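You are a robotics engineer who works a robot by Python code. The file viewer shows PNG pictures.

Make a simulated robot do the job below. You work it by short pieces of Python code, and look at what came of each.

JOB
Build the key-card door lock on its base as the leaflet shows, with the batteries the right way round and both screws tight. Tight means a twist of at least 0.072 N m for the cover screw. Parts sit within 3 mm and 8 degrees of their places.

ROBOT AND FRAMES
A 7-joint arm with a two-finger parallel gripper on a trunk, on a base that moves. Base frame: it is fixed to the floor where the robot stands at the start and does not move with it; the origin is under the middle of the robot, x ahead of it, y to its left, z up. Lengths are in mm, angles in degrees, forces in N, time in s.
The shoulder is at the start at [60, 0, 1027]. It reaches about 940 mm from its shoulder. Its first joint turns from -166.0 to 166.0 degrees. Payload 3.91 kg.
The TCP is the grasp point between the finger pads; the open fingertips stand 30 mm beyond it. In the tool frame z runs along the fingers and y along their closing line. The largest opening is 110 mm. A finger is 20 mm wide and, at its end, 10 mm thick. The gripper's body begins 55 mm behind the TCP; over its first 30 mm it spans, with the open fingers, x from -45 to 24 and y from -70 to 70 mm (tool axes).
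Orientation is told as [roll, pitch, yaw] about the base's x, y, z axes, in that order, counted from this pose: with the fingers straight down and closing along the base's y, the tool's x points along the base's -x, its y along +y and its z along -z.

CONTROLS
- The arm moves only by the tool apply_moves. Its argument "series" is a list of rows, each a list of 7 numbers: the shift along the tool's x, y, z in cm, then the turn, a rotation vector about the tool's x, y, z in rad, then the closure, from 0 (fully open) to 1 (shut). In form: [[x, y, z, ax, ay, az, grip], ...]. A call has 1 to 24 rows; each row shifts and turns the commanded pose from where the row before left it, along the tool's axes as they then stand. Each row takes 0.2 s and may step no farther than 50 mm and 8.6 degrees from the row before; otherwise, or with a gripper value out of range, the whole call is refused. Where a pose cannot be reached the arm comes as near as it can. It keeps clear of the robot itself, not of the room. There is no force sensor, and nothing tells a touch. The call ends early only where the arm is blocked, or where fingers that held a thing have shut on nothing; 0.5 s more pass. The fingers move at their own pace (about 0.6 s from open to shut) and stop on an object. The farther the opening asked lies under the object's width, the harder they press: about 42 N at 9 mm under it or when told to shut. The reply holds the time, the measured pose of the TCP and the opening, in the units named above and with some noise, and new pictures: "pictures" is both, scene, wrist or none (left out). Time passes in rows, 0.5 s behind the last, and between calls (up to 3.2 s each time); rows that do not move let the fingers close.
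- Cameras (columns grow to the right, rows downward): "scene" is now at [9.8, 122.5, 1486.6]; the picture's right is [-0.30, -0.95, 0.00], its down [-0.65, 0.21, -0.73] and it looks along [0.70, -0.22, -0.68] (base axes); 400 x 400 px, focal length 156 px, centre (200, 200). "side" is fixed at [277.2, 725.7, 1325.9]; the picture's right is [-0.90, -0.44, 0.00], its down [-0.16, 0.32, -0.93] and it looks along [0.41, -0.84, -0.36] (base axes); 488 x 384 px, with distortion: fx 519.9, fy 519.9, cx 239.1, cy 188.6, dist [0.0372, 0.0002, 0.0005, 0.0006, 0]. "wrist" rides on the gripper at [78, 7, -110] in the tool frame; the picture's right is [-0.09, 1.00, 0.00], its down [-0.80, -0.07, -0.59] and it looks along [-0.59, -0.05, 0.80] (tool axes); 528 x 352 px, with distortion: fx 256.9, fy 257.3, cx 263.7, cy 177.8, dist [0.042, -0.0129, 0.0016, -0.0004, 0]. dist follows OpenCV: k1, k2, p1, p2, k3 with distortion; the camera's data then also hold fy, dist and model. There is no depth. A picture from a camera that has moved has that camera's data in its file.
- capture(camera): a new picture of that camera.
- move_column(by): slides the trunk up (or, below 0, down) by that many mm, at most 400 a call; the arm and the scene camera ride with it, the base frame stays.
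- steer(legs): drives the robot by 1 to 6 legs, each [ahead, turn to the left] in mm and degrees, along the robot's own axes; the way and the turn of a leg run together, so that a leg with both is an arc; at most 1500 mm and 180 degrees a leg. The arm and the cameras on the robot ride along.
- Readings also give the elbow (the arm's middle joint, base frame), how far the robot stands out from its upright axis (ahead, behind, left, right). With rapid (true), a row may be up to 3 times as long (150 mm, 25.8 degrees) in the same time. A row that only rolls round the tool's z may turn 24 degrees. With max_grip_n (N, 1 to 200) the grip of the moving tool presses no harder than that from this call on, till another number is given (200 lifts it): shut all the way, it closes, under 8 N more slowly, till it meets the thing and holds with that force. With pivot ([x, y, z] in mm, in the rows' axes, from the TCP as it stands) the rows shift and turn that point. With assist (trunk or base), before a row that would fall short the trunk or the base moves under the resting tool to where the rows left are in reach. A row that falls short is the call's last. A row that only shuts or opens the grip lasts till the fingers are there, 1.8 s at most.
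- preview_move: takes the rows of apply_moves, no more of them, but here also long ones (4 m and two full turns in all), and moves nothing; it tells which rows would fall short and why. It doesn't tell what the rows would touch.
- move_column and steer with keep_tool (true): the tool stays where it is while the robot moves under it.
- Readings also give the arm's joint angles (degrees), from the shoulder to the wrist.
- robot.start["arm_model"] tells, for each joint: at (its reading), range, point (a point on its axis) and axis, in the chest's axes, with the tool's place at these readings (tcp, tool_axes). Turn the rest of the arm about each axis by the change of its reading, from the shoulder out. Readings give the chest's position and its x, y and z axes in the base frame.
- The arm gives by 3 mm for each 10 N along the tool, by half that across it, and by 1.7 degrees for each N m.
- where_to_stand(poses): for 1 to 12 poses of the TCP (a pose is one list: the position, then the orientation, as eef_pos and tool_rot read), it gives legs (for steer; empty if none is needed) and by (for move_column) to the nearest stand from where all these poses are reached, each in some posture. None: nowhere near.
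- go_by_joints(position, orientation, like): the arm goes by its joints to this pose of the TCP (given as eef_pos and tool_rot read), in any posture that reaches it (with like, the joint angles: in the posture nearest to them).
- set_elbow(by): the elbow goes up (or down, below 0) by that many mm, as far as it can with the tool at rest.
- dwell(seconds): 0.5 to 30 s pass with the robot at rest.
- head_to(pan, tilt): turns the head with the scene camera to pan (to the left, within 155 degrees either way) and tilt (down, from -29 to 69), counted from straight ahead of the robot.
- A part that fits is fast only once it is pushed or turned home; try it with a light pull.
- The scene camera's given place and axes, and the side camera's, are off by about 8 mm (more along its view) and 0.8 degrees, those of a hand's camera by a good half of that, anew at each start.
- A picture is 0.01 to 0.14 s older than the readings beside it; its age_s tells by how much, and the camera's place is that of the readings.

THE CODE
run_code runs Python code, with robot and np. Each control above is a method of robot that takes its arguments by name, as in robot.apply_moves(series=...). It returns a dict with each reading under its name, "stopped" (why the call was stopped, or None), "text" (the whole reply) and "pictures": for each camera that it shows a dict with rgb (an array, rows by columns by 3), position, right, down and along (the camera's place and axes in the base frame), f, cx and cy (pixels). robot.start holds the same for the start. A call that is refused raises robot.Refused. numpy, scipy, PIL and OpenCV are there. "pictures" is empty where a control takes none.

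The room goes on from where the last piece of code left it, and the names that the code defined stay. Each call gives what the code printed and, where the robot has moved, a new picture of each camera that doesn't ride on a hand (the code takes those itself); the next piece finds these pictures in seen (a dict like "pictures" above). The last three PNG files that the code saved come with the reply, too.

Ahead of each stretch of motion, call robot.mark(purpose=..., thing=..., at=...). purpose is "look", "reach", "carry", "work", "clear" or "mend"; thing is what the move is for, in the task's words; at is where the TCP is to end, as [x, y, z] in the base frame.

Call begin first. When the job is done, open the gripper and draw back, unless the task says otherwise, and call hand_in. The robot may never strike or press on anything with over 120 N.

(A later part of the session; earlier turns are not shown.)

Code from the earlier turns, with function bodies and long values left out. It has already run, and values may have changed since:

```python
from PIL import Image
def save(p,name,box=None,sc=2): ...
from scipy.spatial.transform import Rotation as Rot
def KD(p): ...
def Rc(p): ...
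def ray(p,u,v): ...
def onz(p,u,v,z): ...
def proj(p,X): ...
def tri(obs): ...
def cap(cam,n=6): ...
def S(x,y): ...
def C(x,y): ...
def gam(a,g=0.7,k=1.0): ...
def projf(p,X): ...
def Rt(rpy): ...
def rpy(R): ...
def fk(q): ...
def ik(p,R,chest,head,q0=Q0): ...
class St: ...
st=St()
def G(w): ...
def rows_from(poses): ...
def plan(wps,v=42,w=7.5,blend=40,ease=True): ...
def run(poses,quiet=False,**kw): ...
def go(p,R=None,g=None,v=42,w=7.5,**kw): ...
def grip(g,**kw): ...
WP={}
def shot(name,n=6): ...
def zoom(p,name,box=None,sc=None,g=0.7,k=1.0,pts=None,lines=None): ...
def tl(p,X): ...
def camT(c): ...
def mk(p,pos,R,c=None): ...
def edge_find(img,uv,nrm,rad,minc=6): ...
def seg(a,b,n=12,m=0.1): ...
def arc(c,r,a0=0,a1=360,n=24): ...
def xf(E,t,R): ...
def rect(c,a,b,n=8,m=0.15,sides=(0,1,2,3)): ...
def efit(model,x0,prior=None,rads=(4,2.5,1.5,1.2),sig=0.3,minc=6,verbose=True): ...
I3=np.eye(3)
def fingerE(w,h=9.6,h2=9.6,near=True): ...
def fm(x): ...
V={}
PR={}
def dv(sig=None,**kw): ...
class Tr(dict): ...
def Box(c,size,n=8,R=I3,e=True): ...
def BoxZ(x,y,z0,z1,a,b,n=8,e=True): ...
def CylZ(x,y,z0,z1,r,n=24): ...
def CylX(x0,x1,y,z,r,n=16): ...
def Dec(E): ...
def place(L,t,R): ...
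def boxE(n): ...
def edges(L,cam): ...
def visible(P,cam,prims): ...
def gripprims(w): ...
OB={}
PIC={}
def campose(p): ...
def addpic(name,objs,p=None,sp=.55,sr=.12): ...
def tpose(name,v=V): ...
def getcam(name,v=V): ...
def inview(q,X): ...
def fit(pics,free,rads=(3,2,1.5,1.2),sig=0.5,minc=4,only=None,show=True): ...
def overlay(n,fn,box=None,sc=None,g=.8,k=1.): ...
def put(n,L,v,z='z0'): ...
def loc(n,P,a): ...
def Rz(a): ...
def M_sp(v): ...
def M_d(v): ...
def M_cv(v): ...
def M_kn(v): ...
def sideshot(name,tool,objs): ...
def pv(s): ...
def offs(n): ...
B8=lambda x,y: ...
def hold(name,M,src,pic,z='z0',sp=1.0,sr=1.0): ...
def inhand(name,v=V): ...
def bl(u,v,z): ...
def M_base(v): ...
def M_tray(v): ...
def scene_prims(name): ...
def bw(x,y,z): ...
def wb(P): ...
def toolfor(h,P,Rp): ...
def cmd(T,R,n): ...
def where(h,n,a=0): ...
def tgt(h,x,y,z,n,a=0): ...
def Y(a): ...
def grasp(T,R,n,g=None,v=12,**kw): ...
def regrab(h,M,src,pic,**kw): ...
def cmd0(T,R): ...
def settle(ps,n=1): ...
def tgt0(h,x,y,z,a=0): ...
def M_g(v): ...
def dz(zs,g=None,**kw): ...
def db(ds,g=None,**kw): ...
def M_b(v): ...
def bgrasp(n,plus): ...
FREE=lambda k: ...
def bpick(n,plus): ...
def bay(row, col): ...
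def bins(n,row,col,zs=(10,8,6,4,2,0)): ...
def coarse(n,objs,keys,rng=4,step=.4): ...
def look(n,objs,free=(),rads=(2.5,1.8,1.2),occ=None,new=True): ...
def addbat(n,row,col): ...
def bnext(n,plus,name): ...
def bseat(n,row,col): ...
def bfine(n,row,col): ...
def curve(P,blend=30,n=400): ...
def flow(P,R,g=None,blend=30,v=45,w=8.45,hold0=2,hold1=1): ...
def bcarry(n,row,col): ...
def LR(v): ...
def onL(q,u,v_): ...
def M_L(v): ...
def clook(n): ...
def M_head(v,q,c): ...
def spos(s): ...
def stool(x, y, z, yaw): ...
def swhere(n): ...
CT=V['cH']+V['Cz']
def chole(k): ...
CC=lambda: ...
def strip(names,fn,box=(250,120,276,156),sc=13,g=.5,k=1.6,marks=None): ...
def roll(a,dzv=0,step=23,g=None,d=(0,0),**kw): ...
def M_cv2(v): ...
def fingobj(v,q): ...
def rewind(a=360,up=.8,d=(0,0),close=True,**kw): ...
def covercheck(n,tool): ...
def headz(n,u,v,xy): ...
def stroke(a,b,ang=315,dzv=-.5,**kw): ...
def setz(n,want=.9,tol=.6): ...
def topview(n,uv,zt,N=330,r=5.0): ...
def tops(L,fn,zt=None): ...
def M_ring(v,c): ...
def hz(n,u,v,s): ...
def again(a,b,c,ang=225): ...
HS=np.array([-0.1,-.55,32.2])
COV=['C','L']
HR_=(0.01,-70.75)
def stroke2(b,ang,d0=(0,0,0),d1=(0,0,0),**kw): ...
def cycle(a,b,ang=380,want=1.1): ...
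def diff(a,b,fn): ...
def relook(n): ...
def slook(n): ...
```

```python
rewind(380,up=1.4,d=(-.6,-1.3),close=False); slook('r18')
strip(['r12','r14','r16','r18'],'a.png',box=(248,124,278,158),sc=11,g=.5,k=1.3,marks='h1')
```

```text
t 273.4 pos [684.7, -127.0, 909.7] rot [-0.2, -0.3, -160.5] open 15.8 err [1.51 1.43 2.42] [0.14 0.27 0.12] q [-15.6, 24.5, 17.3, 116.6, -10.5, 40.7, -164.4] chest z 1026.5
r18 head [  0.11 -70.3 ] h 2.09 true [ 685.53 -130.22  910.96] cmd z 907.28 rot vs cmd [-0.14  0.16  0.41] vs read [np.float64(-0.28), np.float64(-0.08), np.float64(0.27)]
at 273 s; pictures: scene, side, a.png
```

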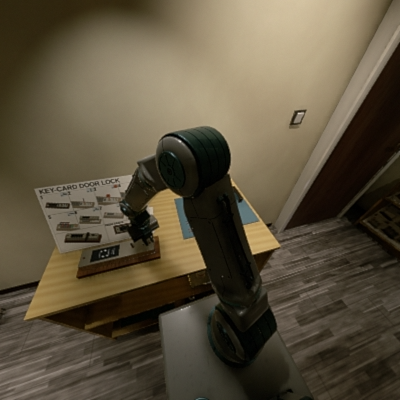

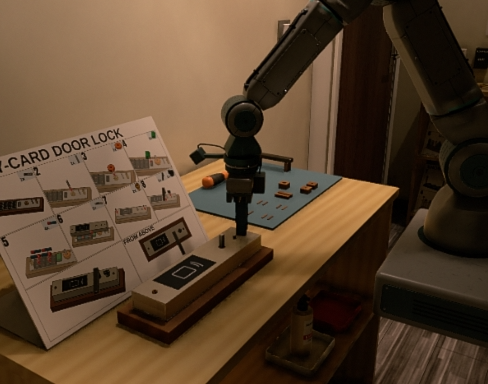

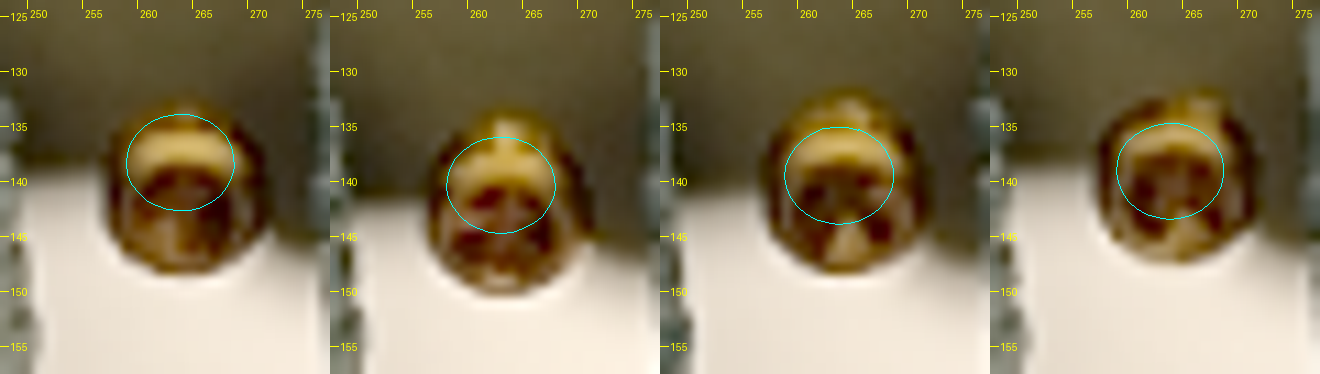

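```python
WP['r18']['rgb']=cap('wrist',16)['rgb']
L=[('r10',(265,146.2)),('r12',(264,143.3)),('r14',(263,145)),('r16',(263.7,143)),('r18',(264,142))]
tops(L,'a.png')
print([round(headz(n,*uv,HR_),2) for n,uv in L])
strip(['l22','l24','l28','l30','l32'],'b.png',box=(248,124,278,158),sc=9,g=.5,k=1.3,marks='h4')
```

```text
[np.float64(6.69), np.float64(6.2), np.float64(5.7), np.float64(4.36), np.float64(3.67)]
at 273 s; pictures: a.png, b.png
```

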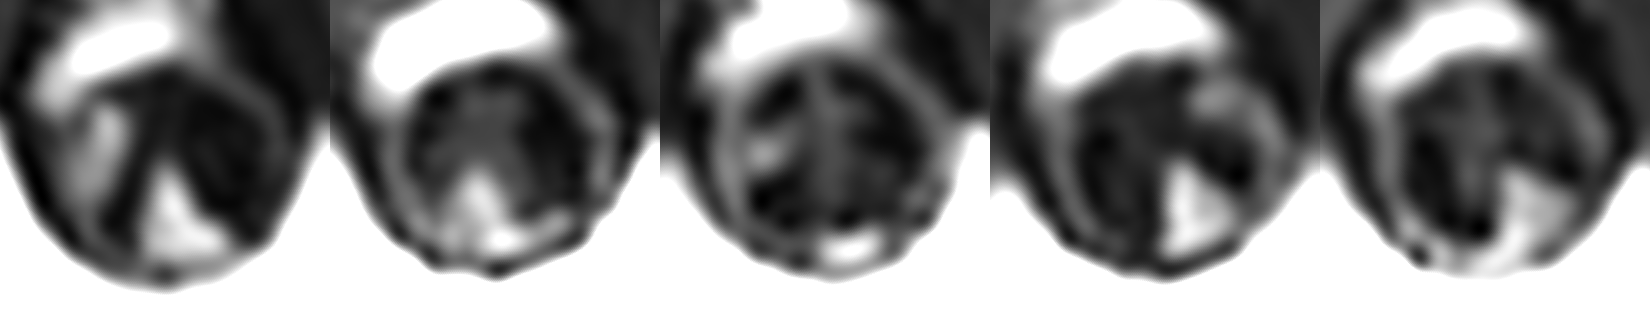

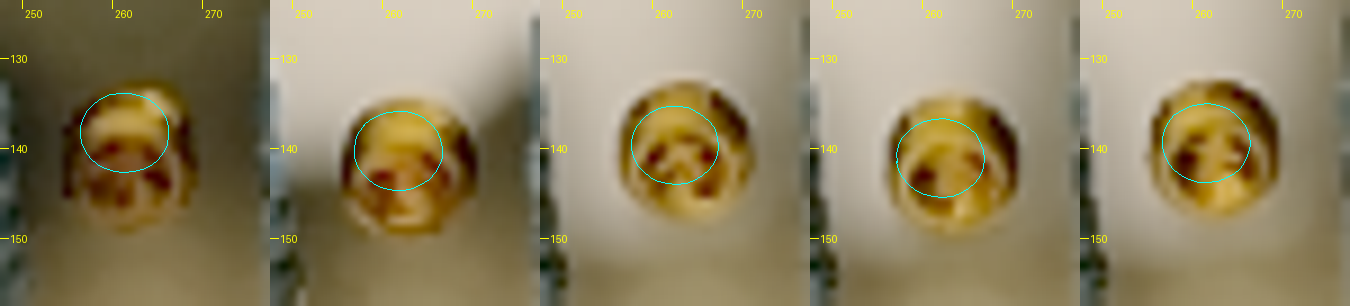

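```python
def twist(ang,d0=(0,0,0),dzv=-.2,back=0,**kw):
    B=Rz(V['Ba']); p0=st.p+B@np.array(d0,float); n=int(np.ceil(ang/20)); R=st.R.copy()
    ps=[(p0,R,st.g)]*int(np.any(d0))+[(p0,R,1.0)]+[(p0+[0,0,dzv*(i+1)/n],R@Rz(ang*(i+1)/n),1.0) for i in range(n)]
    r=run(ps,**kw)
    if r['stopped']: return
    m=int(np.ceil(back/20)); ps=[(p0,st.R,G(16))]*2+[(p0,st.R@Rz(-back*(i+1)/m),G(16)) for i in range(m)]
    run(ps+ps[-1:]*(m>0))
twist(rpy(st.R)[2]%360-83.3,(0,-.2,-.9),max_grip_n=32); slook('r19'); WP['r19']['rgb']=cap('wrist',16)['rgb']
strip(['r18','r19','l32'],'a.png',box=(248,124,278,158),sc=12,g=.7,k=1.0)
```

```text
t 275.7 pos [685.0, -127.5, 909.7] rot [-0.1, -0.2, 83.1] open 7.6 err [1.83 1.13 3.52] [ 0.24 -0.2  -0.2 ] q [-39.3, 23.8, -11.1, 117.0, 7.2, 39.6, -63.9] chest z 1026.1
t 276.2 pos [683.4, -127.1, 909.6] rot [-0.1, -0.2, 83.0] open 16.0 err [0.23 1.53 3.22] [ 0.24 -0.2  -0.3 ] q [-39.3, 23.7, -11.1, 117.2, 7.2, 39.5, -63.8] chest z 1026.1
r19 head [ -0.87 -70.59] h 0.24 true [ 683.57 -130.17  909.12] cmd z 906.38 rot vs cmd [ 0.24 -0.06  1.08] vs read [np.float64(0.01), np.float64(0.14), np.float64(1.32)]
at 276 s; pictures: scene, side, a.png
```

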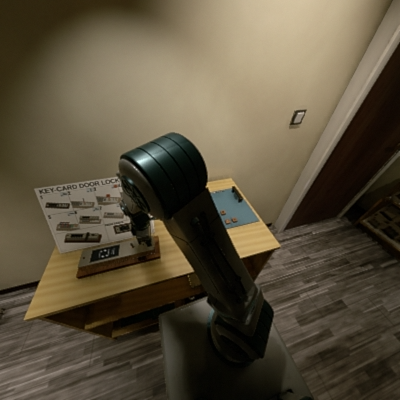

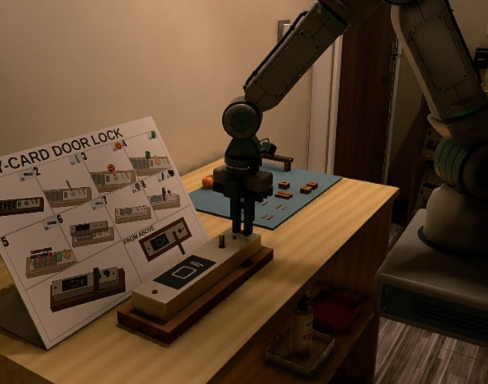

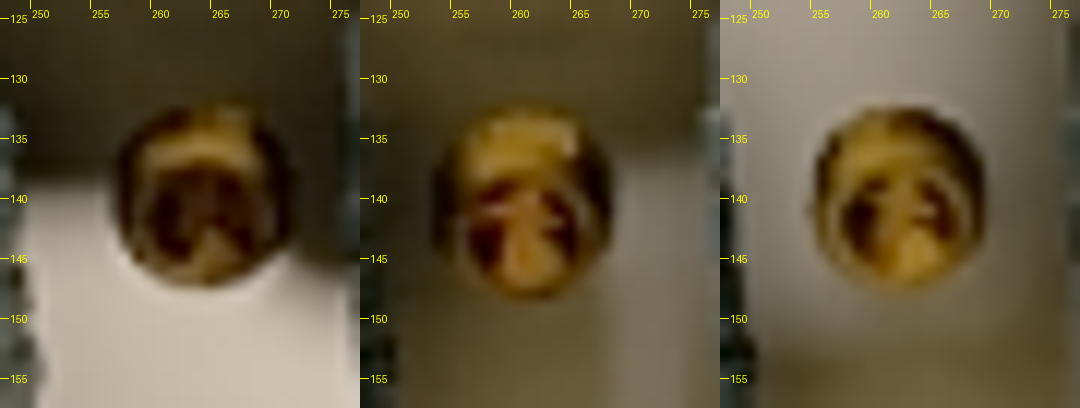

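```python
twist(45,(.5,0,.3),back=45); slook('r20'); WP['r20']['rgb']=cap('wrist',16)['rgb']
strip(['r19','r20'],'a.png',box=(248,124,278,158),sc=16,g=.7,k=1.2)
```

```text
t 277.9 pos [684.9, -127.1, 908.4] rot [0.0, -0.1, 37.9] open 7.4 err [1.24 1.59 1.92] [ 0.11 -0.16 -0.4 ] q [-47.4, 24.7, -20.7, 117.0, 13.1, 40.3, -23.9] chest z 1026.1
t 279.4 pos [684.6, -127.1, 908.9] rot [0.2, -0.2, 83.5] open 16.2 err [0.94 1.59 2.22] [0.27 0.1  0.2 ] q [-38.6, 23.8, -10.4, 117.0, 7.0, 39.9, -64.1] chest z 1026.4
r20 head [  0.2  -70.95] h 0.72 true [ 684.78 -130.67  909.6 ] cmd z 906.68 rot vs cmd [0.27 0.29 1.58] vs read [np.float64(0.02), np.float64(0.17), np.float64(1.38)]
at 279 s; pictures: scene, side, a.png
```

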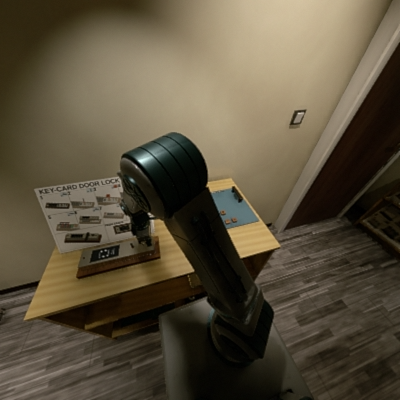

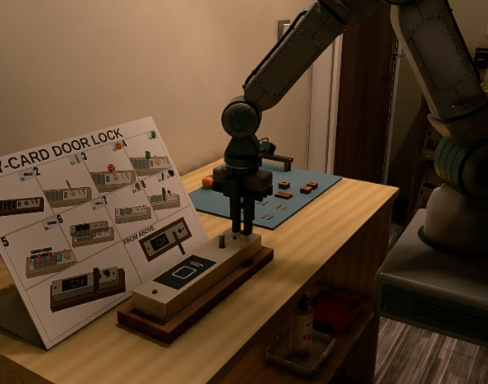

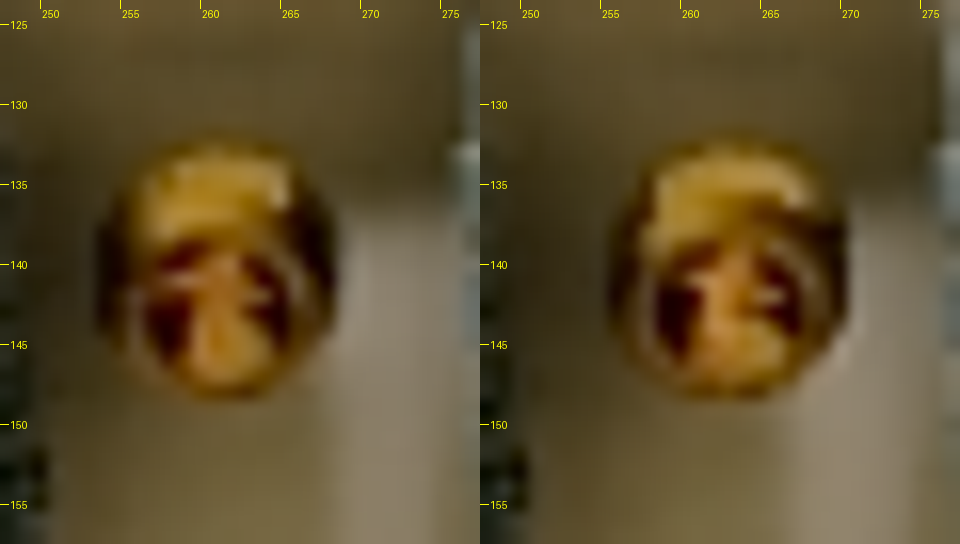

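```python
print([k for k in PIC if PIC[k]['side']])
PIC['r20']['objs']=COV+['wood','S']; overlay('r20','a.png'); PIC['r20']['objs']=list(COV)
s1=cap('side',12)
last=[k for k in PIC if PIC[k]['side']][-1]
A=PIC[last]['p']['rgb'].mean(-1);B=s1['rgb'].mean(-1); zoom({'rgb':np.stack([A,B,B],-1)},'b.png',(100,140,360,360),5,.6)
zoom(s1,'c.png',(100,130,330,300),6,.6)
```

```text
['s0', 'sm2', 'sm3', 'sh1', 'sh2', 'sd3', 'sd7', 'sg3', 'sc3', 'sc6', 'sc7', 'sc8', 'sl5', 'sl9', 'sl13', 'sl15', 'sl16', 'sl18', 'sl24', 'sr1', 'sr4']
at 279 s; pictures: a.png, b.png, c.png
```

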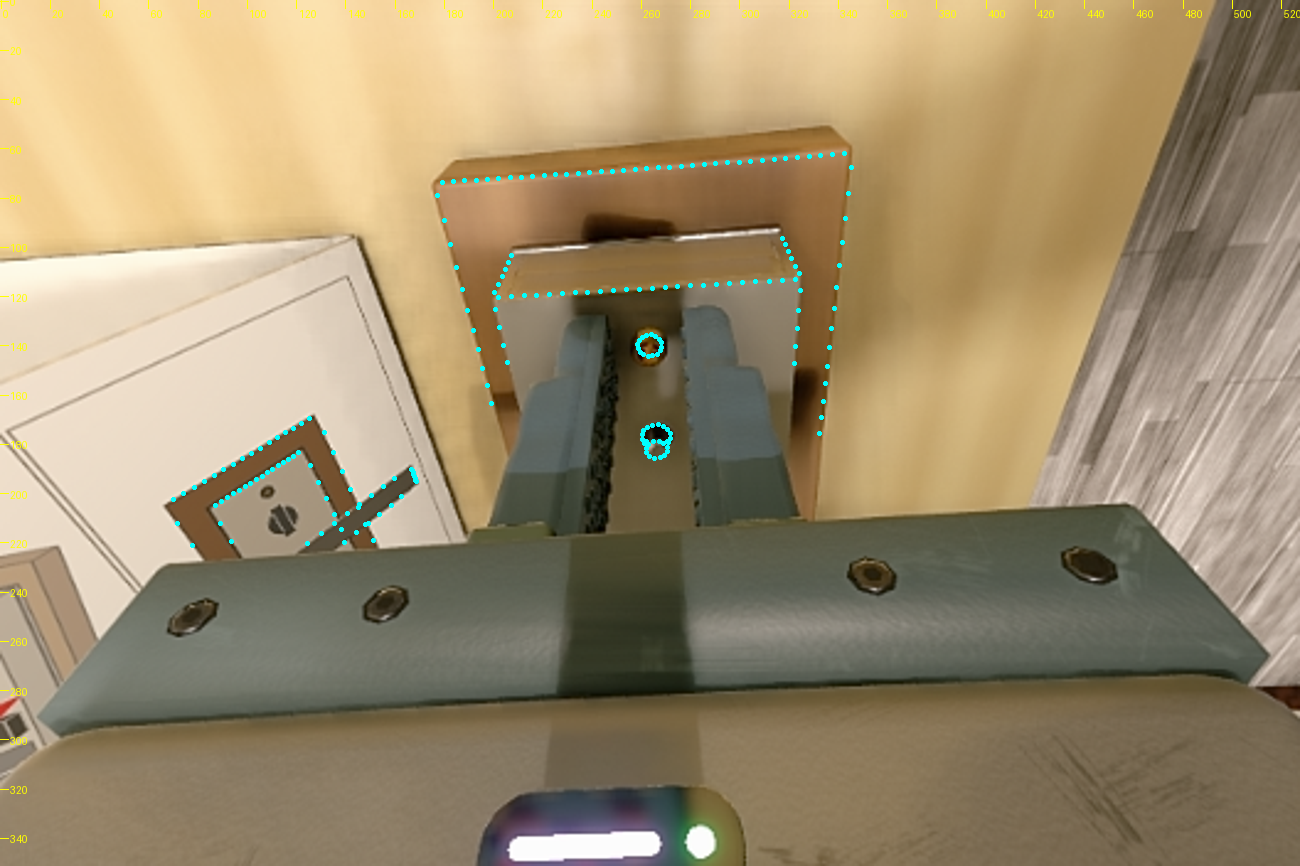

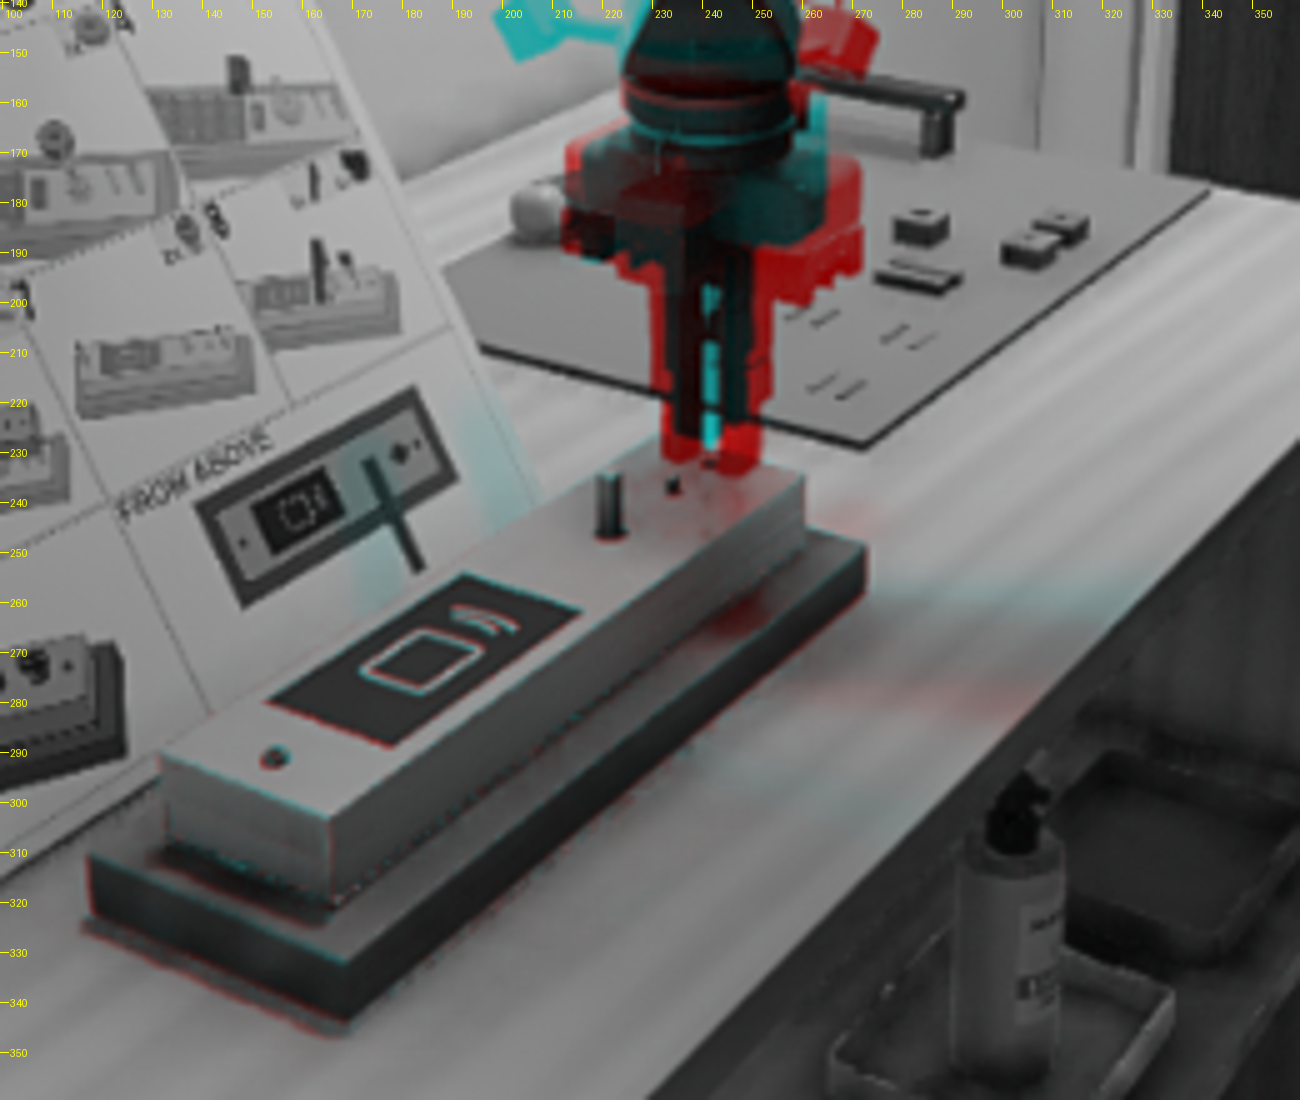

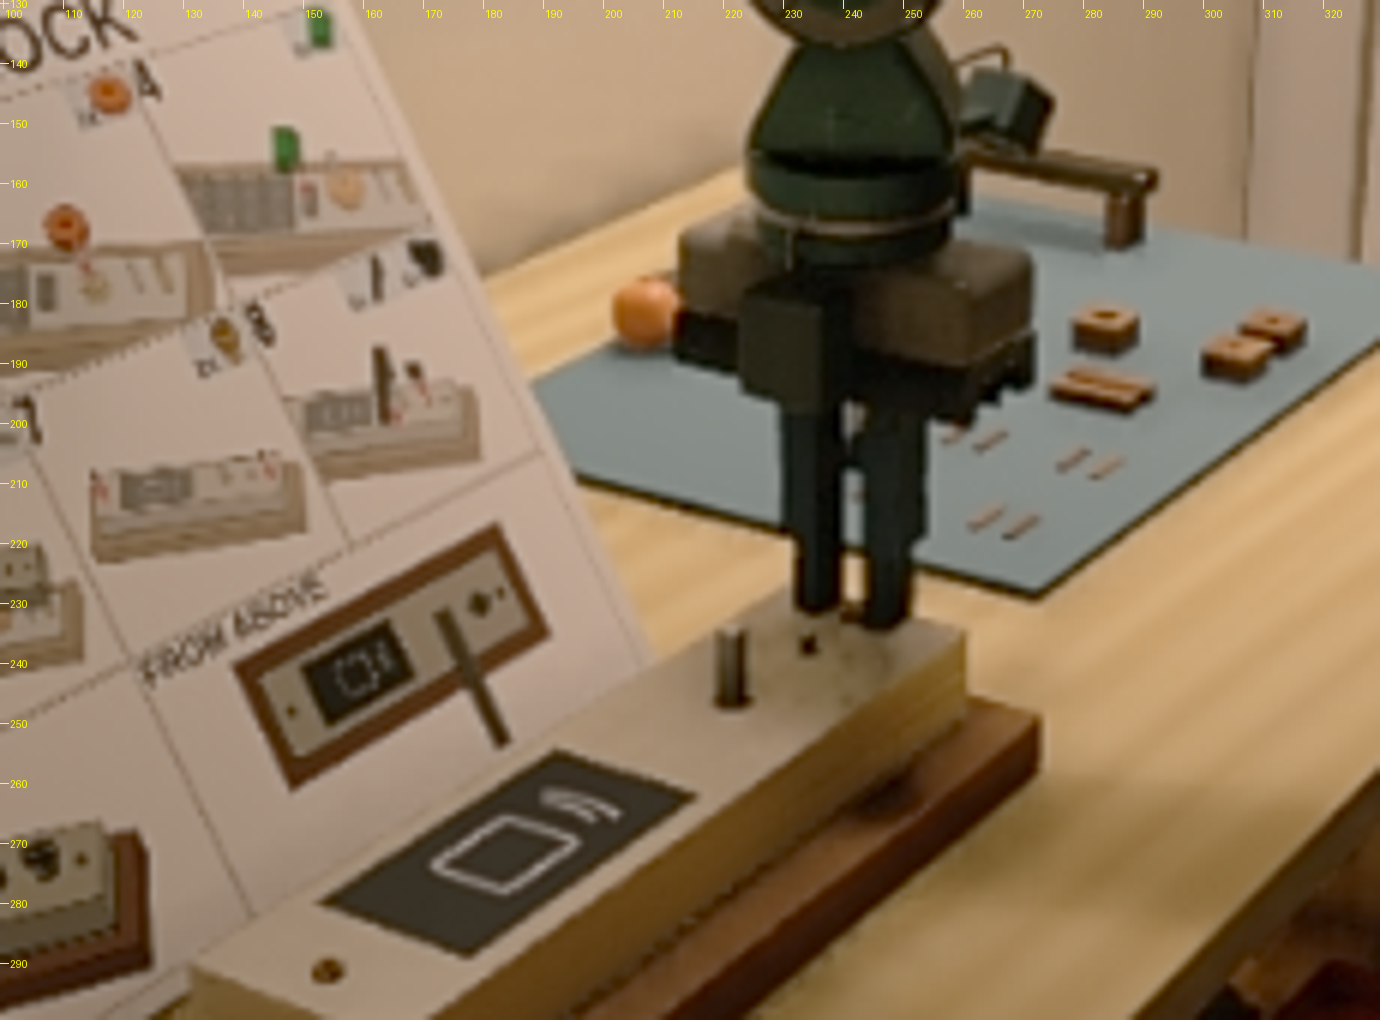

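```python
sideshot('sr20','r20',['fing','C','wood'])
B_old=(V['Bx'],V['By'],V['Ba']); print(B_old,PR['Bx'],PR['Ba'])
sv=dict(V); svp=dict(PR)
dv(3,Bx=V['Bx'],By=V['By'],Ba=V['Ba'])
for n in ['sl24','sr1','sr4','sr20']:
    o=PIC[n]['objs']; PIC[n]['objs']=['fing','C','wood']; fit([n],['Bx','By','Ba'],only=['C','wood'],rads=(1.5,1.2,1.2)); PIC[n]['objs']=o; V.update(sv)
for n in ['r19','r20']: PR[n+'_5']=(0,.25)
fit(['r19','r20','sr20'],['Bx','By','Ba','r19_*','r20_*'],only=['C','wood','L'],rads=(2,1.5,1.2))
ims=[]
Lc=np.array([845,-685,865.])
for n in WP:
    if n in PIC:
        q=getcam(n); c=(Lc-q['position'])@Rc(q).T
        if c[2]>0:
            uv=projf(q,Lc)
            if 20<uv[0]<510 and 0<uv[1]<230 and abs(c[0]/c[2])<1.2: print(n,uv.round(),round(c[2]))
```

```text
(np.float64(693.2134119759128), np.float64(-60.01118252704455), np.float64(-6.704970239703263)) (692.3762583651501, 10) (-6.6, 10)
sl24/C:267,0.18 sl24/wood:104,0.18
Ba=-6.87(0.06) Bx=693.21(0.12) By=-59.75(0.14)
sr1/C:297,0.18 sr1/wood:106,0.07
Ba=-6.76(0.06) Bx=693.16(0.12) By=-59.77(0.12)
sr4/C:303,0.18 sr4/wood:110,0.08
Ba=-6.78(0.06) Bx=693.12(0.12) By=-59.77(0.12)
sr20/C:281,0.20 sr20/wood:112,0.17
Ba=-7.09(0.06) Bx=692.16(0.13) By=-57.81(0.12)
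r19/C:74,0.22 r19/L:67,0.07 r20/C:73,0.27 r20/L:69,0.10 sr20/C:282,0.20 sr20/wood:113,0.18
Ba=-7.03(0.05) Bx=692.29(0.11) By=-57.65(0.10) r19_0=-1.37(0.22) r19_1=-0.46(0.17) r19_2=0.23(0.23) r19_3=-0.06(0.14) r19_4=0.01(0.11) r19_5=0.05(0.08) r20_0=-0.96(0.22) r20_1=-1.00(0.16) r20_2=0.85(0.23) r20_3=0.02(0.14) r20_4=0.07(0.11) r20_5=0.15(0.08)
m1 [171. 208.] 328
b2a [ 31. 122.] 128
at 279 s; pictures: none, as the robot has not moved
```

```python
pts=np.array([[790,-680,875],[845,-685,875],[900,-690,875],[900,-690,830],[800,-680,830.]])
good=[]
for n in WP:
    if n in PIC:
        q=getcam(n); c=(pts-q['position'])@Rc(q).T
        ok=(c[:,2]>0)&(abs(c[:,0]/c[:,2])<1.1)&(abs(c[:,1]/c[:,2])<.72)
        if ok.any(): print(n,projf(q,pts[ok]).round().tolist()); good.append(n)
ims=[gam(WP[n]['rgb'],.8,1).astype(np.uint8)[:260] for n in good[:12]]
while len(ims)%3: ims.append(ims[0]*0)
Image.fromarray(np.vstack([np.hstack(ims[i:i+3]) for i in range(0,len(ims),3)])).save('a.png')
zoom(PIC['s0']['p'],'b.png',(235,135,305,185),18,.6,1.3)
```

```text
m1 [[153.0, 177.0], [169.0, 213.0], [182.0, 243.0], [190.0, 219.0], [169.0, 163.0]]
m2 [[95.0, 204.0], [125.0, 248.0], [147.0, 282.0], [161.0, 247.0], [126.0, 180.0]]
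m3 [[76.0, 238.0], [112.0, 281.0], [138.0, 313.0], [155.0, 272.0], [113.0, 205.0]]
d1 [[304.0, 265.0], [329.0, 302.0], [349.0, 330.0], [337.0, 285.0], [302.0, 227.0]]
d2 [[302.0, 296.0], [332.0, 330.0], [354.0, 356.0], [341.0, 304.0], [302.0, 247.0]]
b1a [[6.0, 7.0]]
b1b [[-23.0, 7.0]]
b1c [[-25.0, 8.0]]
b2a [[105.0, 76.0], [15.0, 132.0], [13.0, 135.0], [133.0, 63.0]]
b2b [[84.0, 90.0], [-15.0, 151.0], [-7.0, 148.0], [122.0, 71.0]]
b2c [[84.0, 89.0], [-17.0, 151.0], [-8.0, 148.0], [122.0, 70.0]]
b4a [[357.0, 355.0], [291.0, 345.0]]
b4b [[292.0, 358.0]]
b4c [[360.0, 368.0], [292.0, 358.0]]
at 279 s; pictures: a.png, b.png
```

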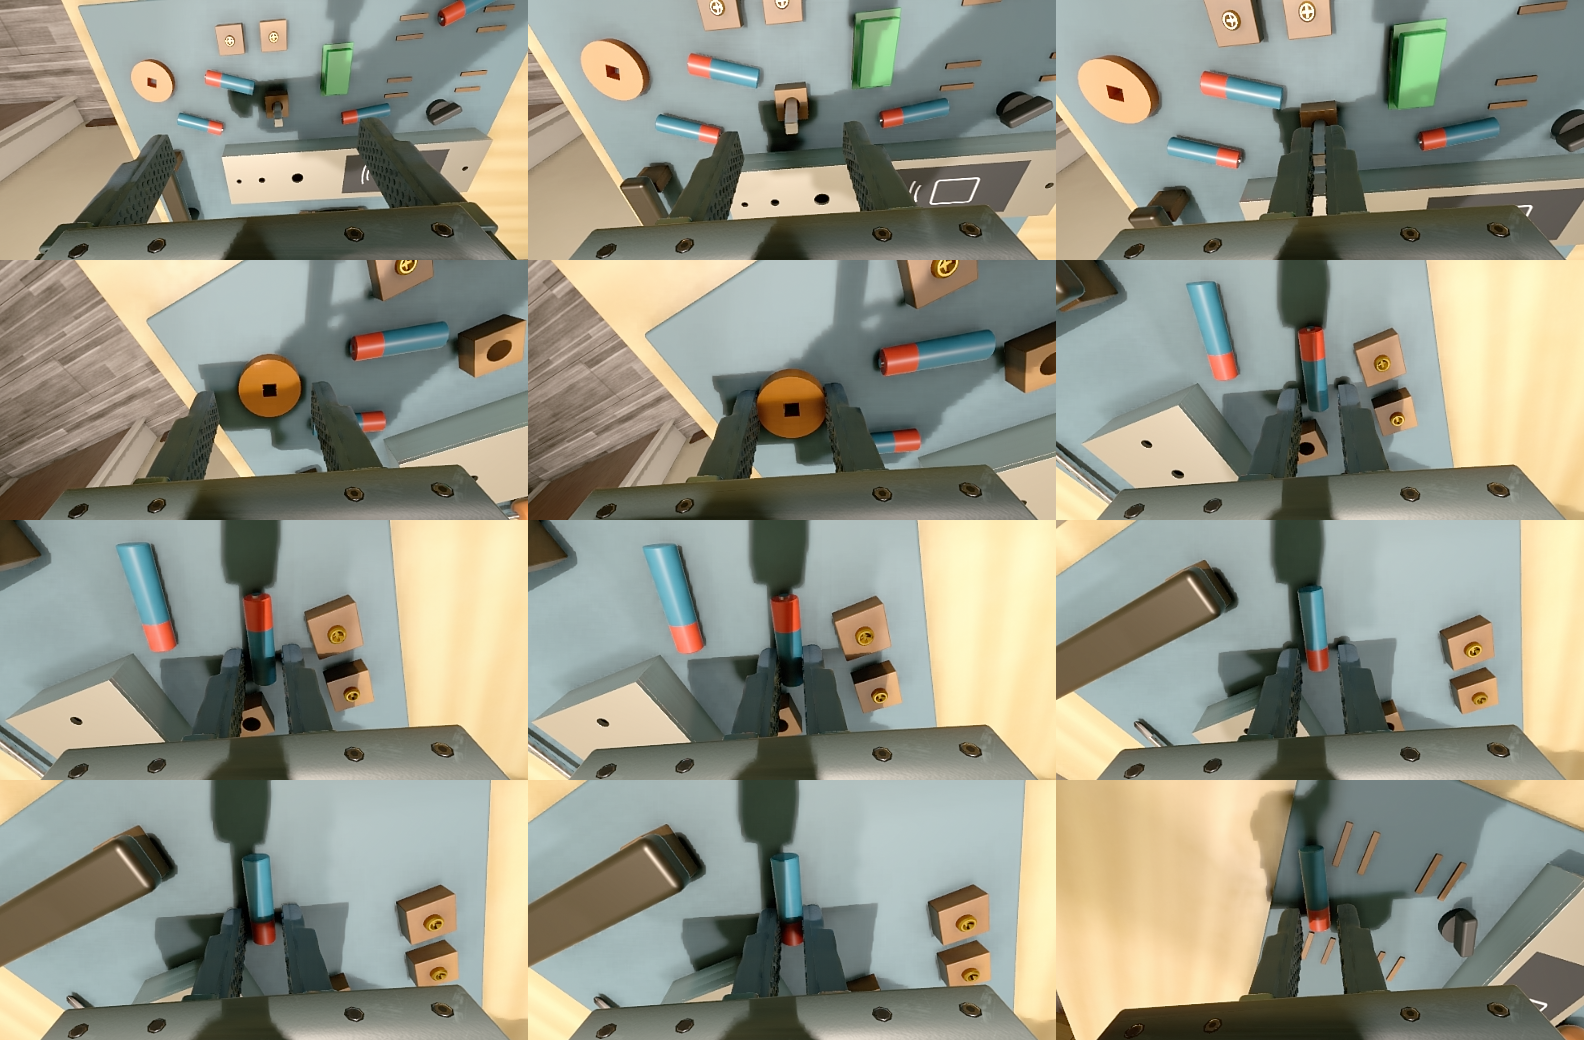

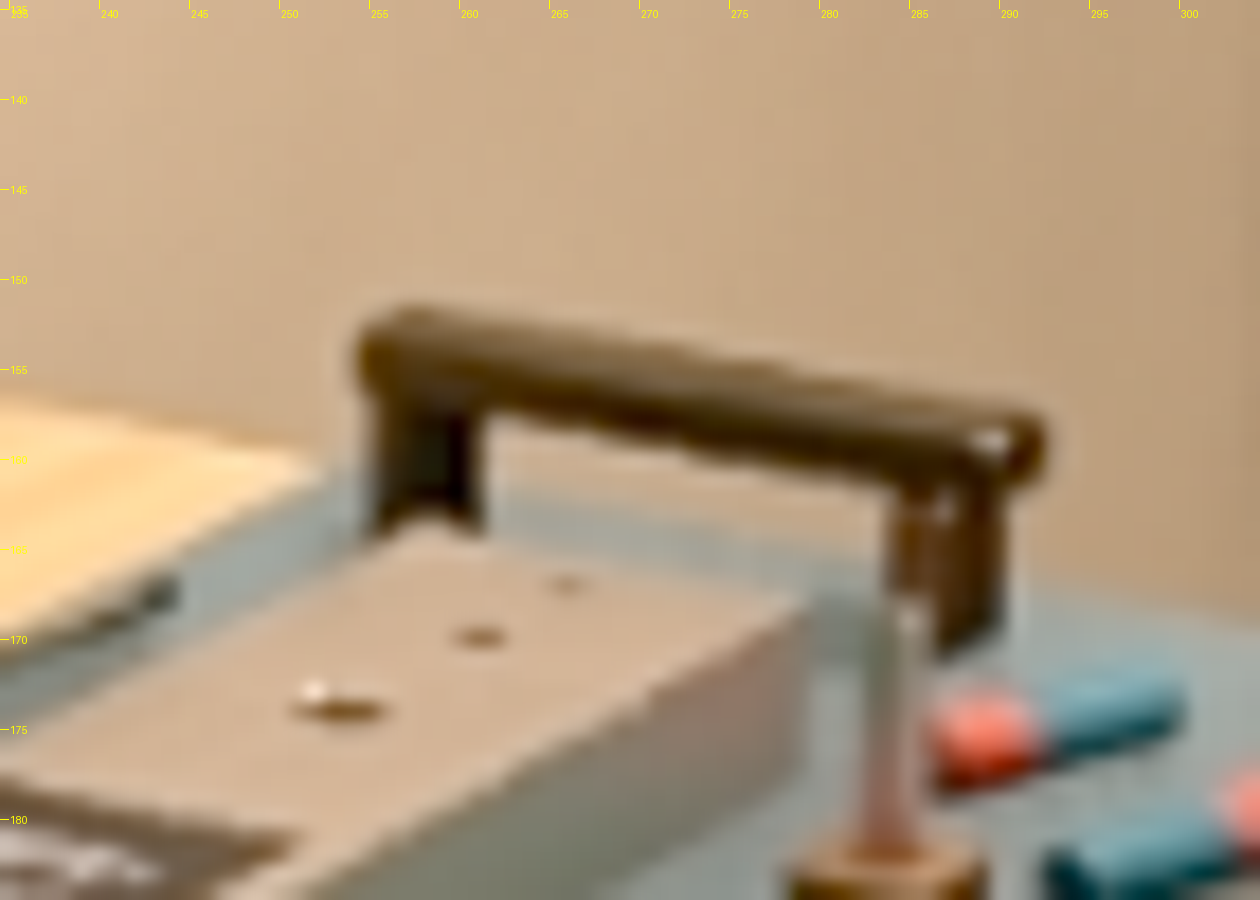

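```python
zoom(WP['b2a'],'a.png',(0,20,200,170),6,.7)
zoom(WP['m1'],'t1.png',(150,135,220,230),8,.7); zoom(WP['m2'],'t2.png',(85,145,165,240),8,.7); 
Image.fromarray(np.hstack([np.array(Image.open(f)) for f in ['t1.png','t2.png']])).save('b.png')
zoom(PIC['sl24']['p'],'c.png',(235,135,305,185),18,.6,1.3)
```

```text
at 279 s; pictures: t2.png, b.png, c.png
```

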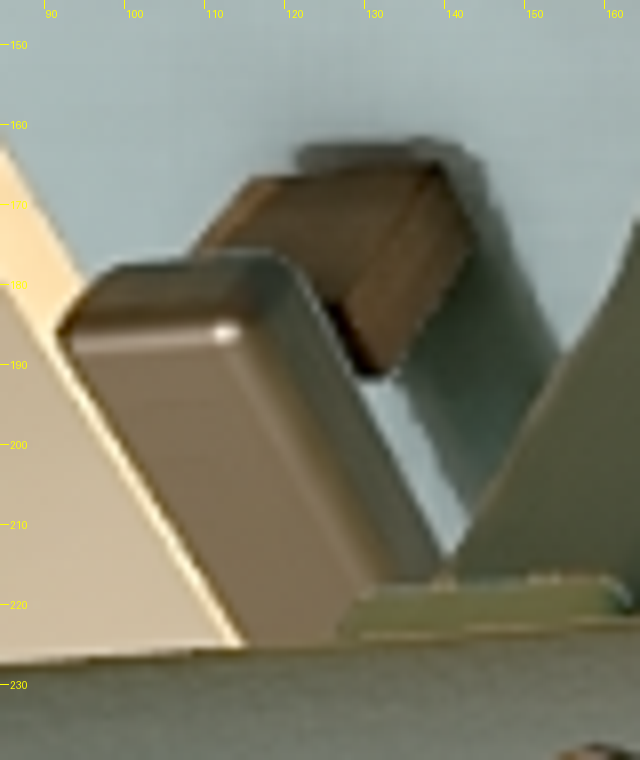

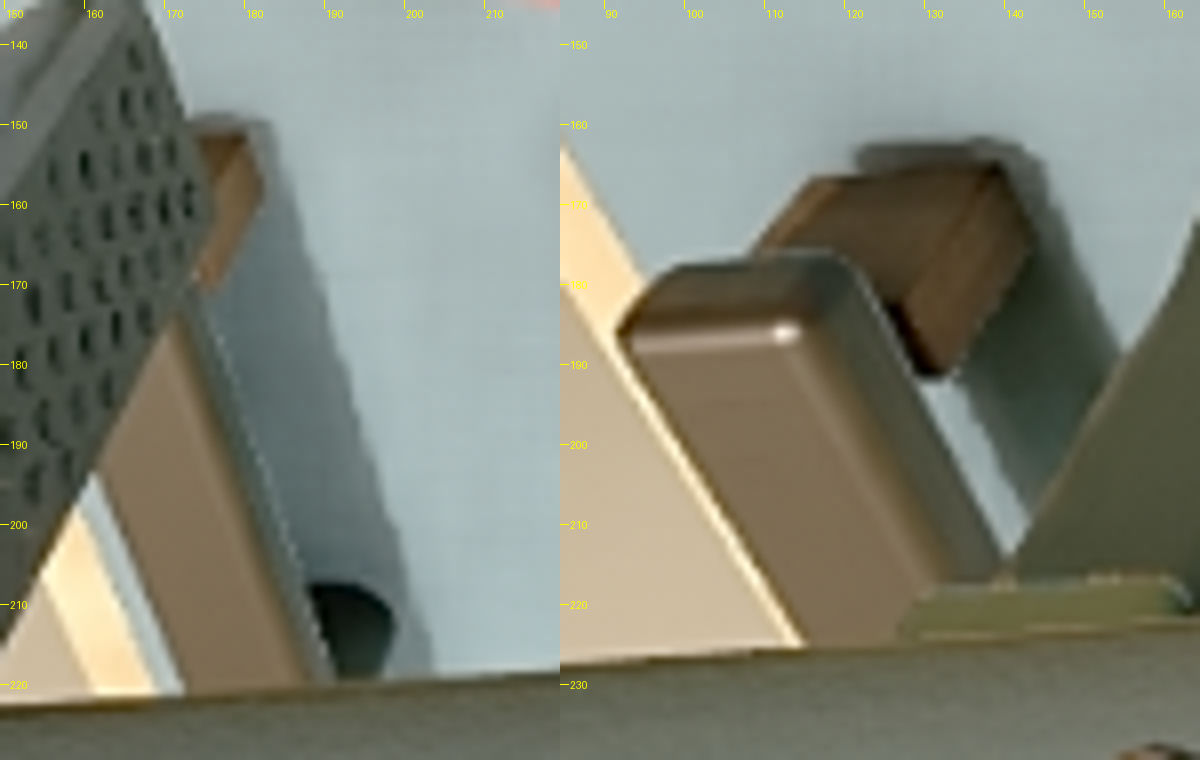

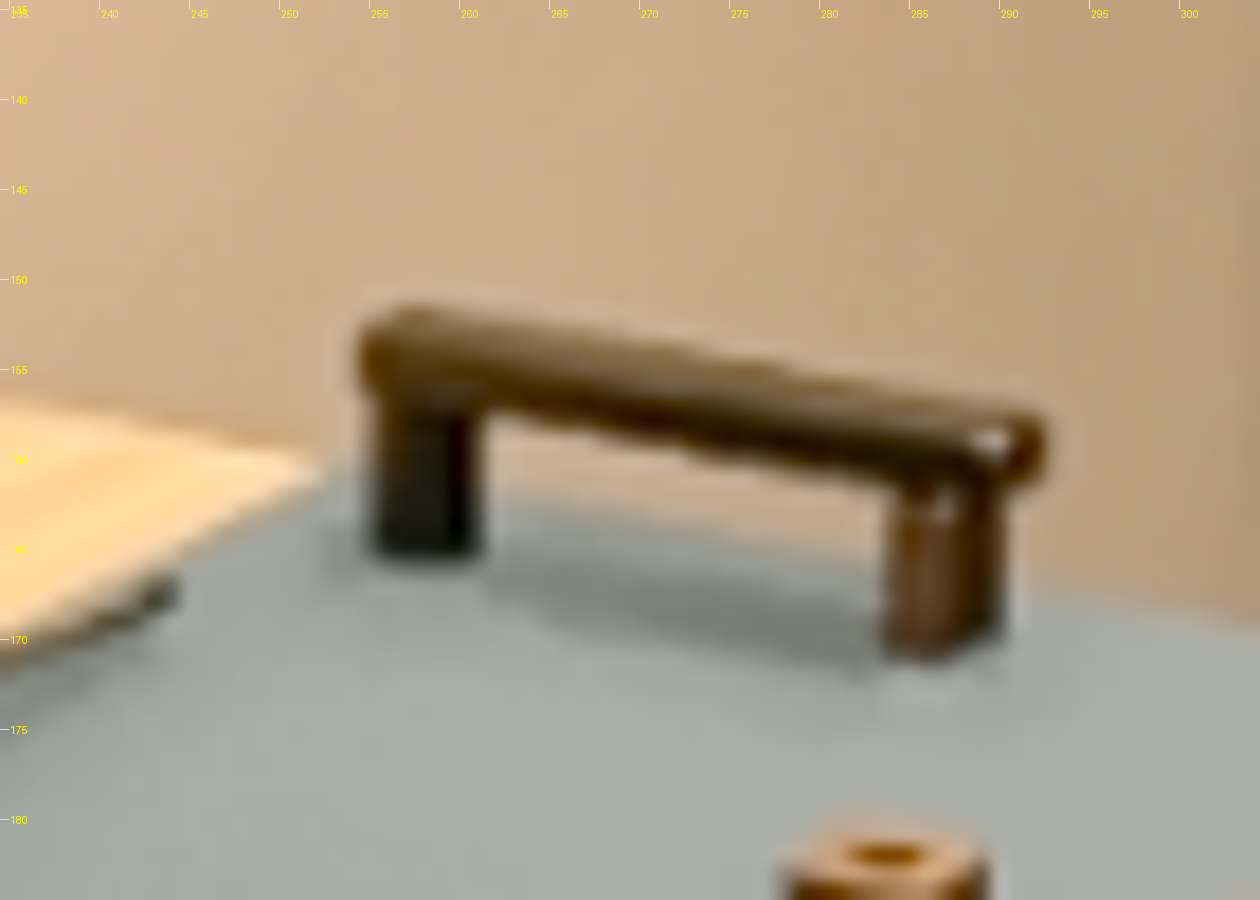

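```python
edges0=edges
def edges(L,cam):
    out=[]
    for q in L:
        if q[0]=='box' and isinstance(q[4],dict):
            k,c,R,h,d=q; r=d['r']; E=boxE(d['n']).copy(); S=np.sign(E[:,0])*(abs(E[:,1])<.5); E[:,0]*=h
            o=R.T@(cam-c); w=o-E[:,0]; T=E[:,1]/np.linalg.norm(E[:,1],axis=1)[:,None]; w-=T*(w*T).sum(1)[:,None]; D=np.linalg.norm(w,axis=1)[:,None]; w/=D
            nn=np.cross(T,w); nn*=np.sign((nn*S).sum(1))[:,None]; nn=nn*np.sqrt(1-(r/D)**2)+w*r/D
            ok=((nn*S)>=-1e-9).all(1); E[:,0]+=r*nn; E[~ok,0]*=0.01
            out.append(xf(E,c,R))
        elif q[0]=='dec' or q[4]!=0: out.append(edges0([q],cam))
    return np.concatenate(out)
def RBox(c,size,r,n):
    c=np.array(c,float); h=np.array(size,float)/2-r
    return [('box',c,I3,h,dict(r=r,n=n))]+[('box',c,I3,h+.9*r*np.eye(3)[i],0) for i in range(3)]
dv(4,lvR=10,lvN=30,lvT=44,lvW=18,lvB=10); dv(8,lvF=112); dv(1,lvr=3); dv(3,lvbx=-100,lvbA=14,lvbB=20,lvbH=30,lvby=0)
def M_lv(v): return [CylZ(0,0,0,v['lvN']+2,v['lvR'],32)]+RBox([(v['lvB']-v['lvF'])/2,0,(v['lvN']+v['lvT'])/2],[v['lvB']+v['lvF'],v['lvW'],v['lvT']-v['lvN']],v['lvr'],(40,10,6))
OB['lv']=lambda v,q:put('lv',M_lv(v),v)
OB['lb']=lambda v,q:put('lv',RBox([v['lvbx'],v['lvby'],v['lvbH']/2],[v['lvbA'],v['lvbB'],v['lvbH']],1.0,(6,8,10)),v)
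qs=getcam('sl24')
N,e=tri([(qs,258,164.6),(getcam('m1'),191,213)]); print(N,e, onz(getcam('m1'),191,213,V['z0']))
F,e=tri([(qs,289.5,158.8),(getcam('m2'),112.5,186),(getcam('b2a'),135,57)]); print(F,e)
N=onz(getcam('m1'),191,213,V['z0']); F2=onz(getcam('m2'),103,185,F[2]); a=np.degrees(np.arctan2(*(N-F2)[[1,0]])); print(a,np.linalg.norm((N-F2)[:2]))
loc('lv',N,a); dv(4,lvT=F[2]-V['z0']+.5,lvN=F[2]-V['z0']-13,lvF=np.linalg.norm((N-F2)[:2])+1,lvbH=F[2]-V['z0']-13)
LP=['m1','m2','m3','b2a','b2c','sl24']
for n in LP:
    for o in ['lv','lb']:
        if o not in PIC[n]['objs']: PIC[n]['objs']=PIC[n]['objs']+[o]
def lvshow():
    B=dict(m1=(130,130,230,230),m2=(75,135,175,235),m3=(55,150,155,250),b2a=(0,20,200,220),b2c=(0,20,200,220),sl24=(245,135,300,190))
    ims=[]
    for n in LP: overlay(n,'t.png',B[n],sc=500/(B[n][2]-B[n][0])); ims.append(np.array(Image.open('t.png').resize((500,500))))
    Image.fromarray(np.vstack([np.hstack(ims[:3]),np.hstack(ims[3:])])).save('a.png')
lvshow()
```

```text
[ 892.19 -685.98  826.61] [0.26 0.26] [ 892.4  -686.29  825.96]
[ 785.69 -676.74  858.84] [3.75 4.71 4.34]
-4.313287210291837 109.30871900665731
at 279 s; pictures: t.png, a.png
```

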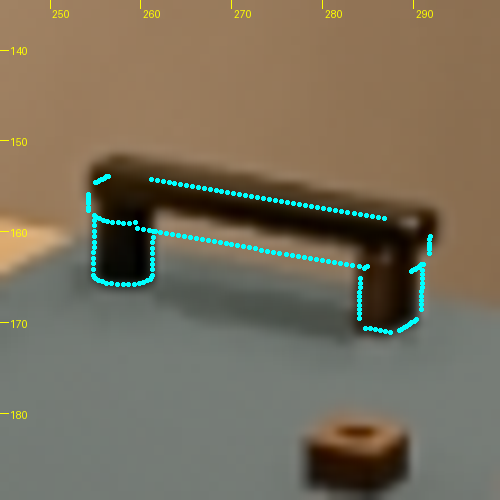

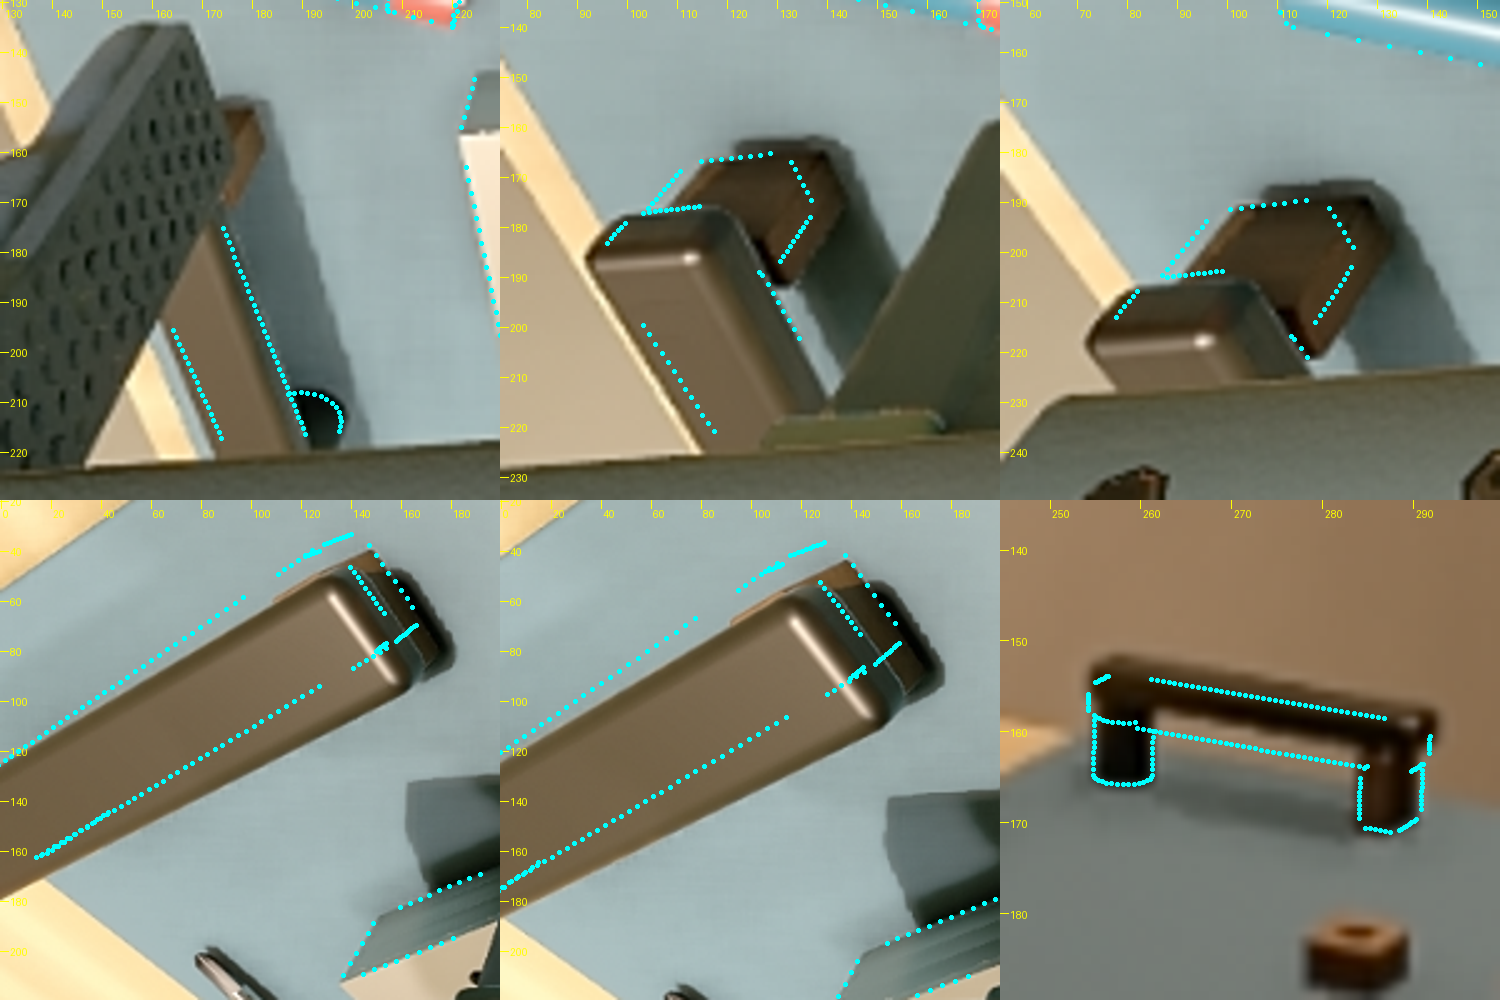

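```python
dv(3,lvT=40,lvN=28,lvbH=28,lva=-6.7,lvF=111,lvbA=10,lvbB=24,lvbx=-101)
fit(LP,['lvx','lvy','lva','lvT','lvN','lvF','lvW'],only=['lv'],rads=(5,4,3))
fit(LP,['lv*'],only=['lv','lb'],rads=(3,2.5,2,1.5,1.2))
lvshow()
```

```text
m1/lv:61,0.24 m2/lv:32,0.41 m3/lv:16,1.33 b2a/lv:82,0.18 b2c/lv:63,0.25 sl24/lv:154,0.28
lvF=109.64(0.35) lvN=25.55(0.15) lvT=40.83(0.14) lvW=19.34(0.04) lva=-6.68(0.05) lvx=891.03(0.34) lvy=-685.88(0.07)
m1/lv:61,0.13 m1/lb:17,0.09 m2/lv:27,0.09 m2/lb:35,0.19 m3/lv:4,0.80 m3/lb:34,0.19 b2a/lv:80,0.18 b2a/lb:32,0.13 b2c/lv:49,0.17 b2c/lb:32,0.15 sl24/lv:146,0.24 sl24/lb:41,0.07
lvB=8.99(1.27) lvF=110.22(0.43) lvN=27.28(0.25) lvR=10.95(0.22) lvT=39.54(0.26) lvW=19.10(0.06) lva=-6.70(0.05) lvbA=11.92(0.17) lvbB=23.98(0.08) lvbH=24.61(0.63) lvbx=-100.14(0.41) lvby=1.10(0.05) lvr=0.51(0.42) lvx=891.68(0.40) lvy=-686.03(0.08)
at 279 s; pictures: t.png, a.png
```

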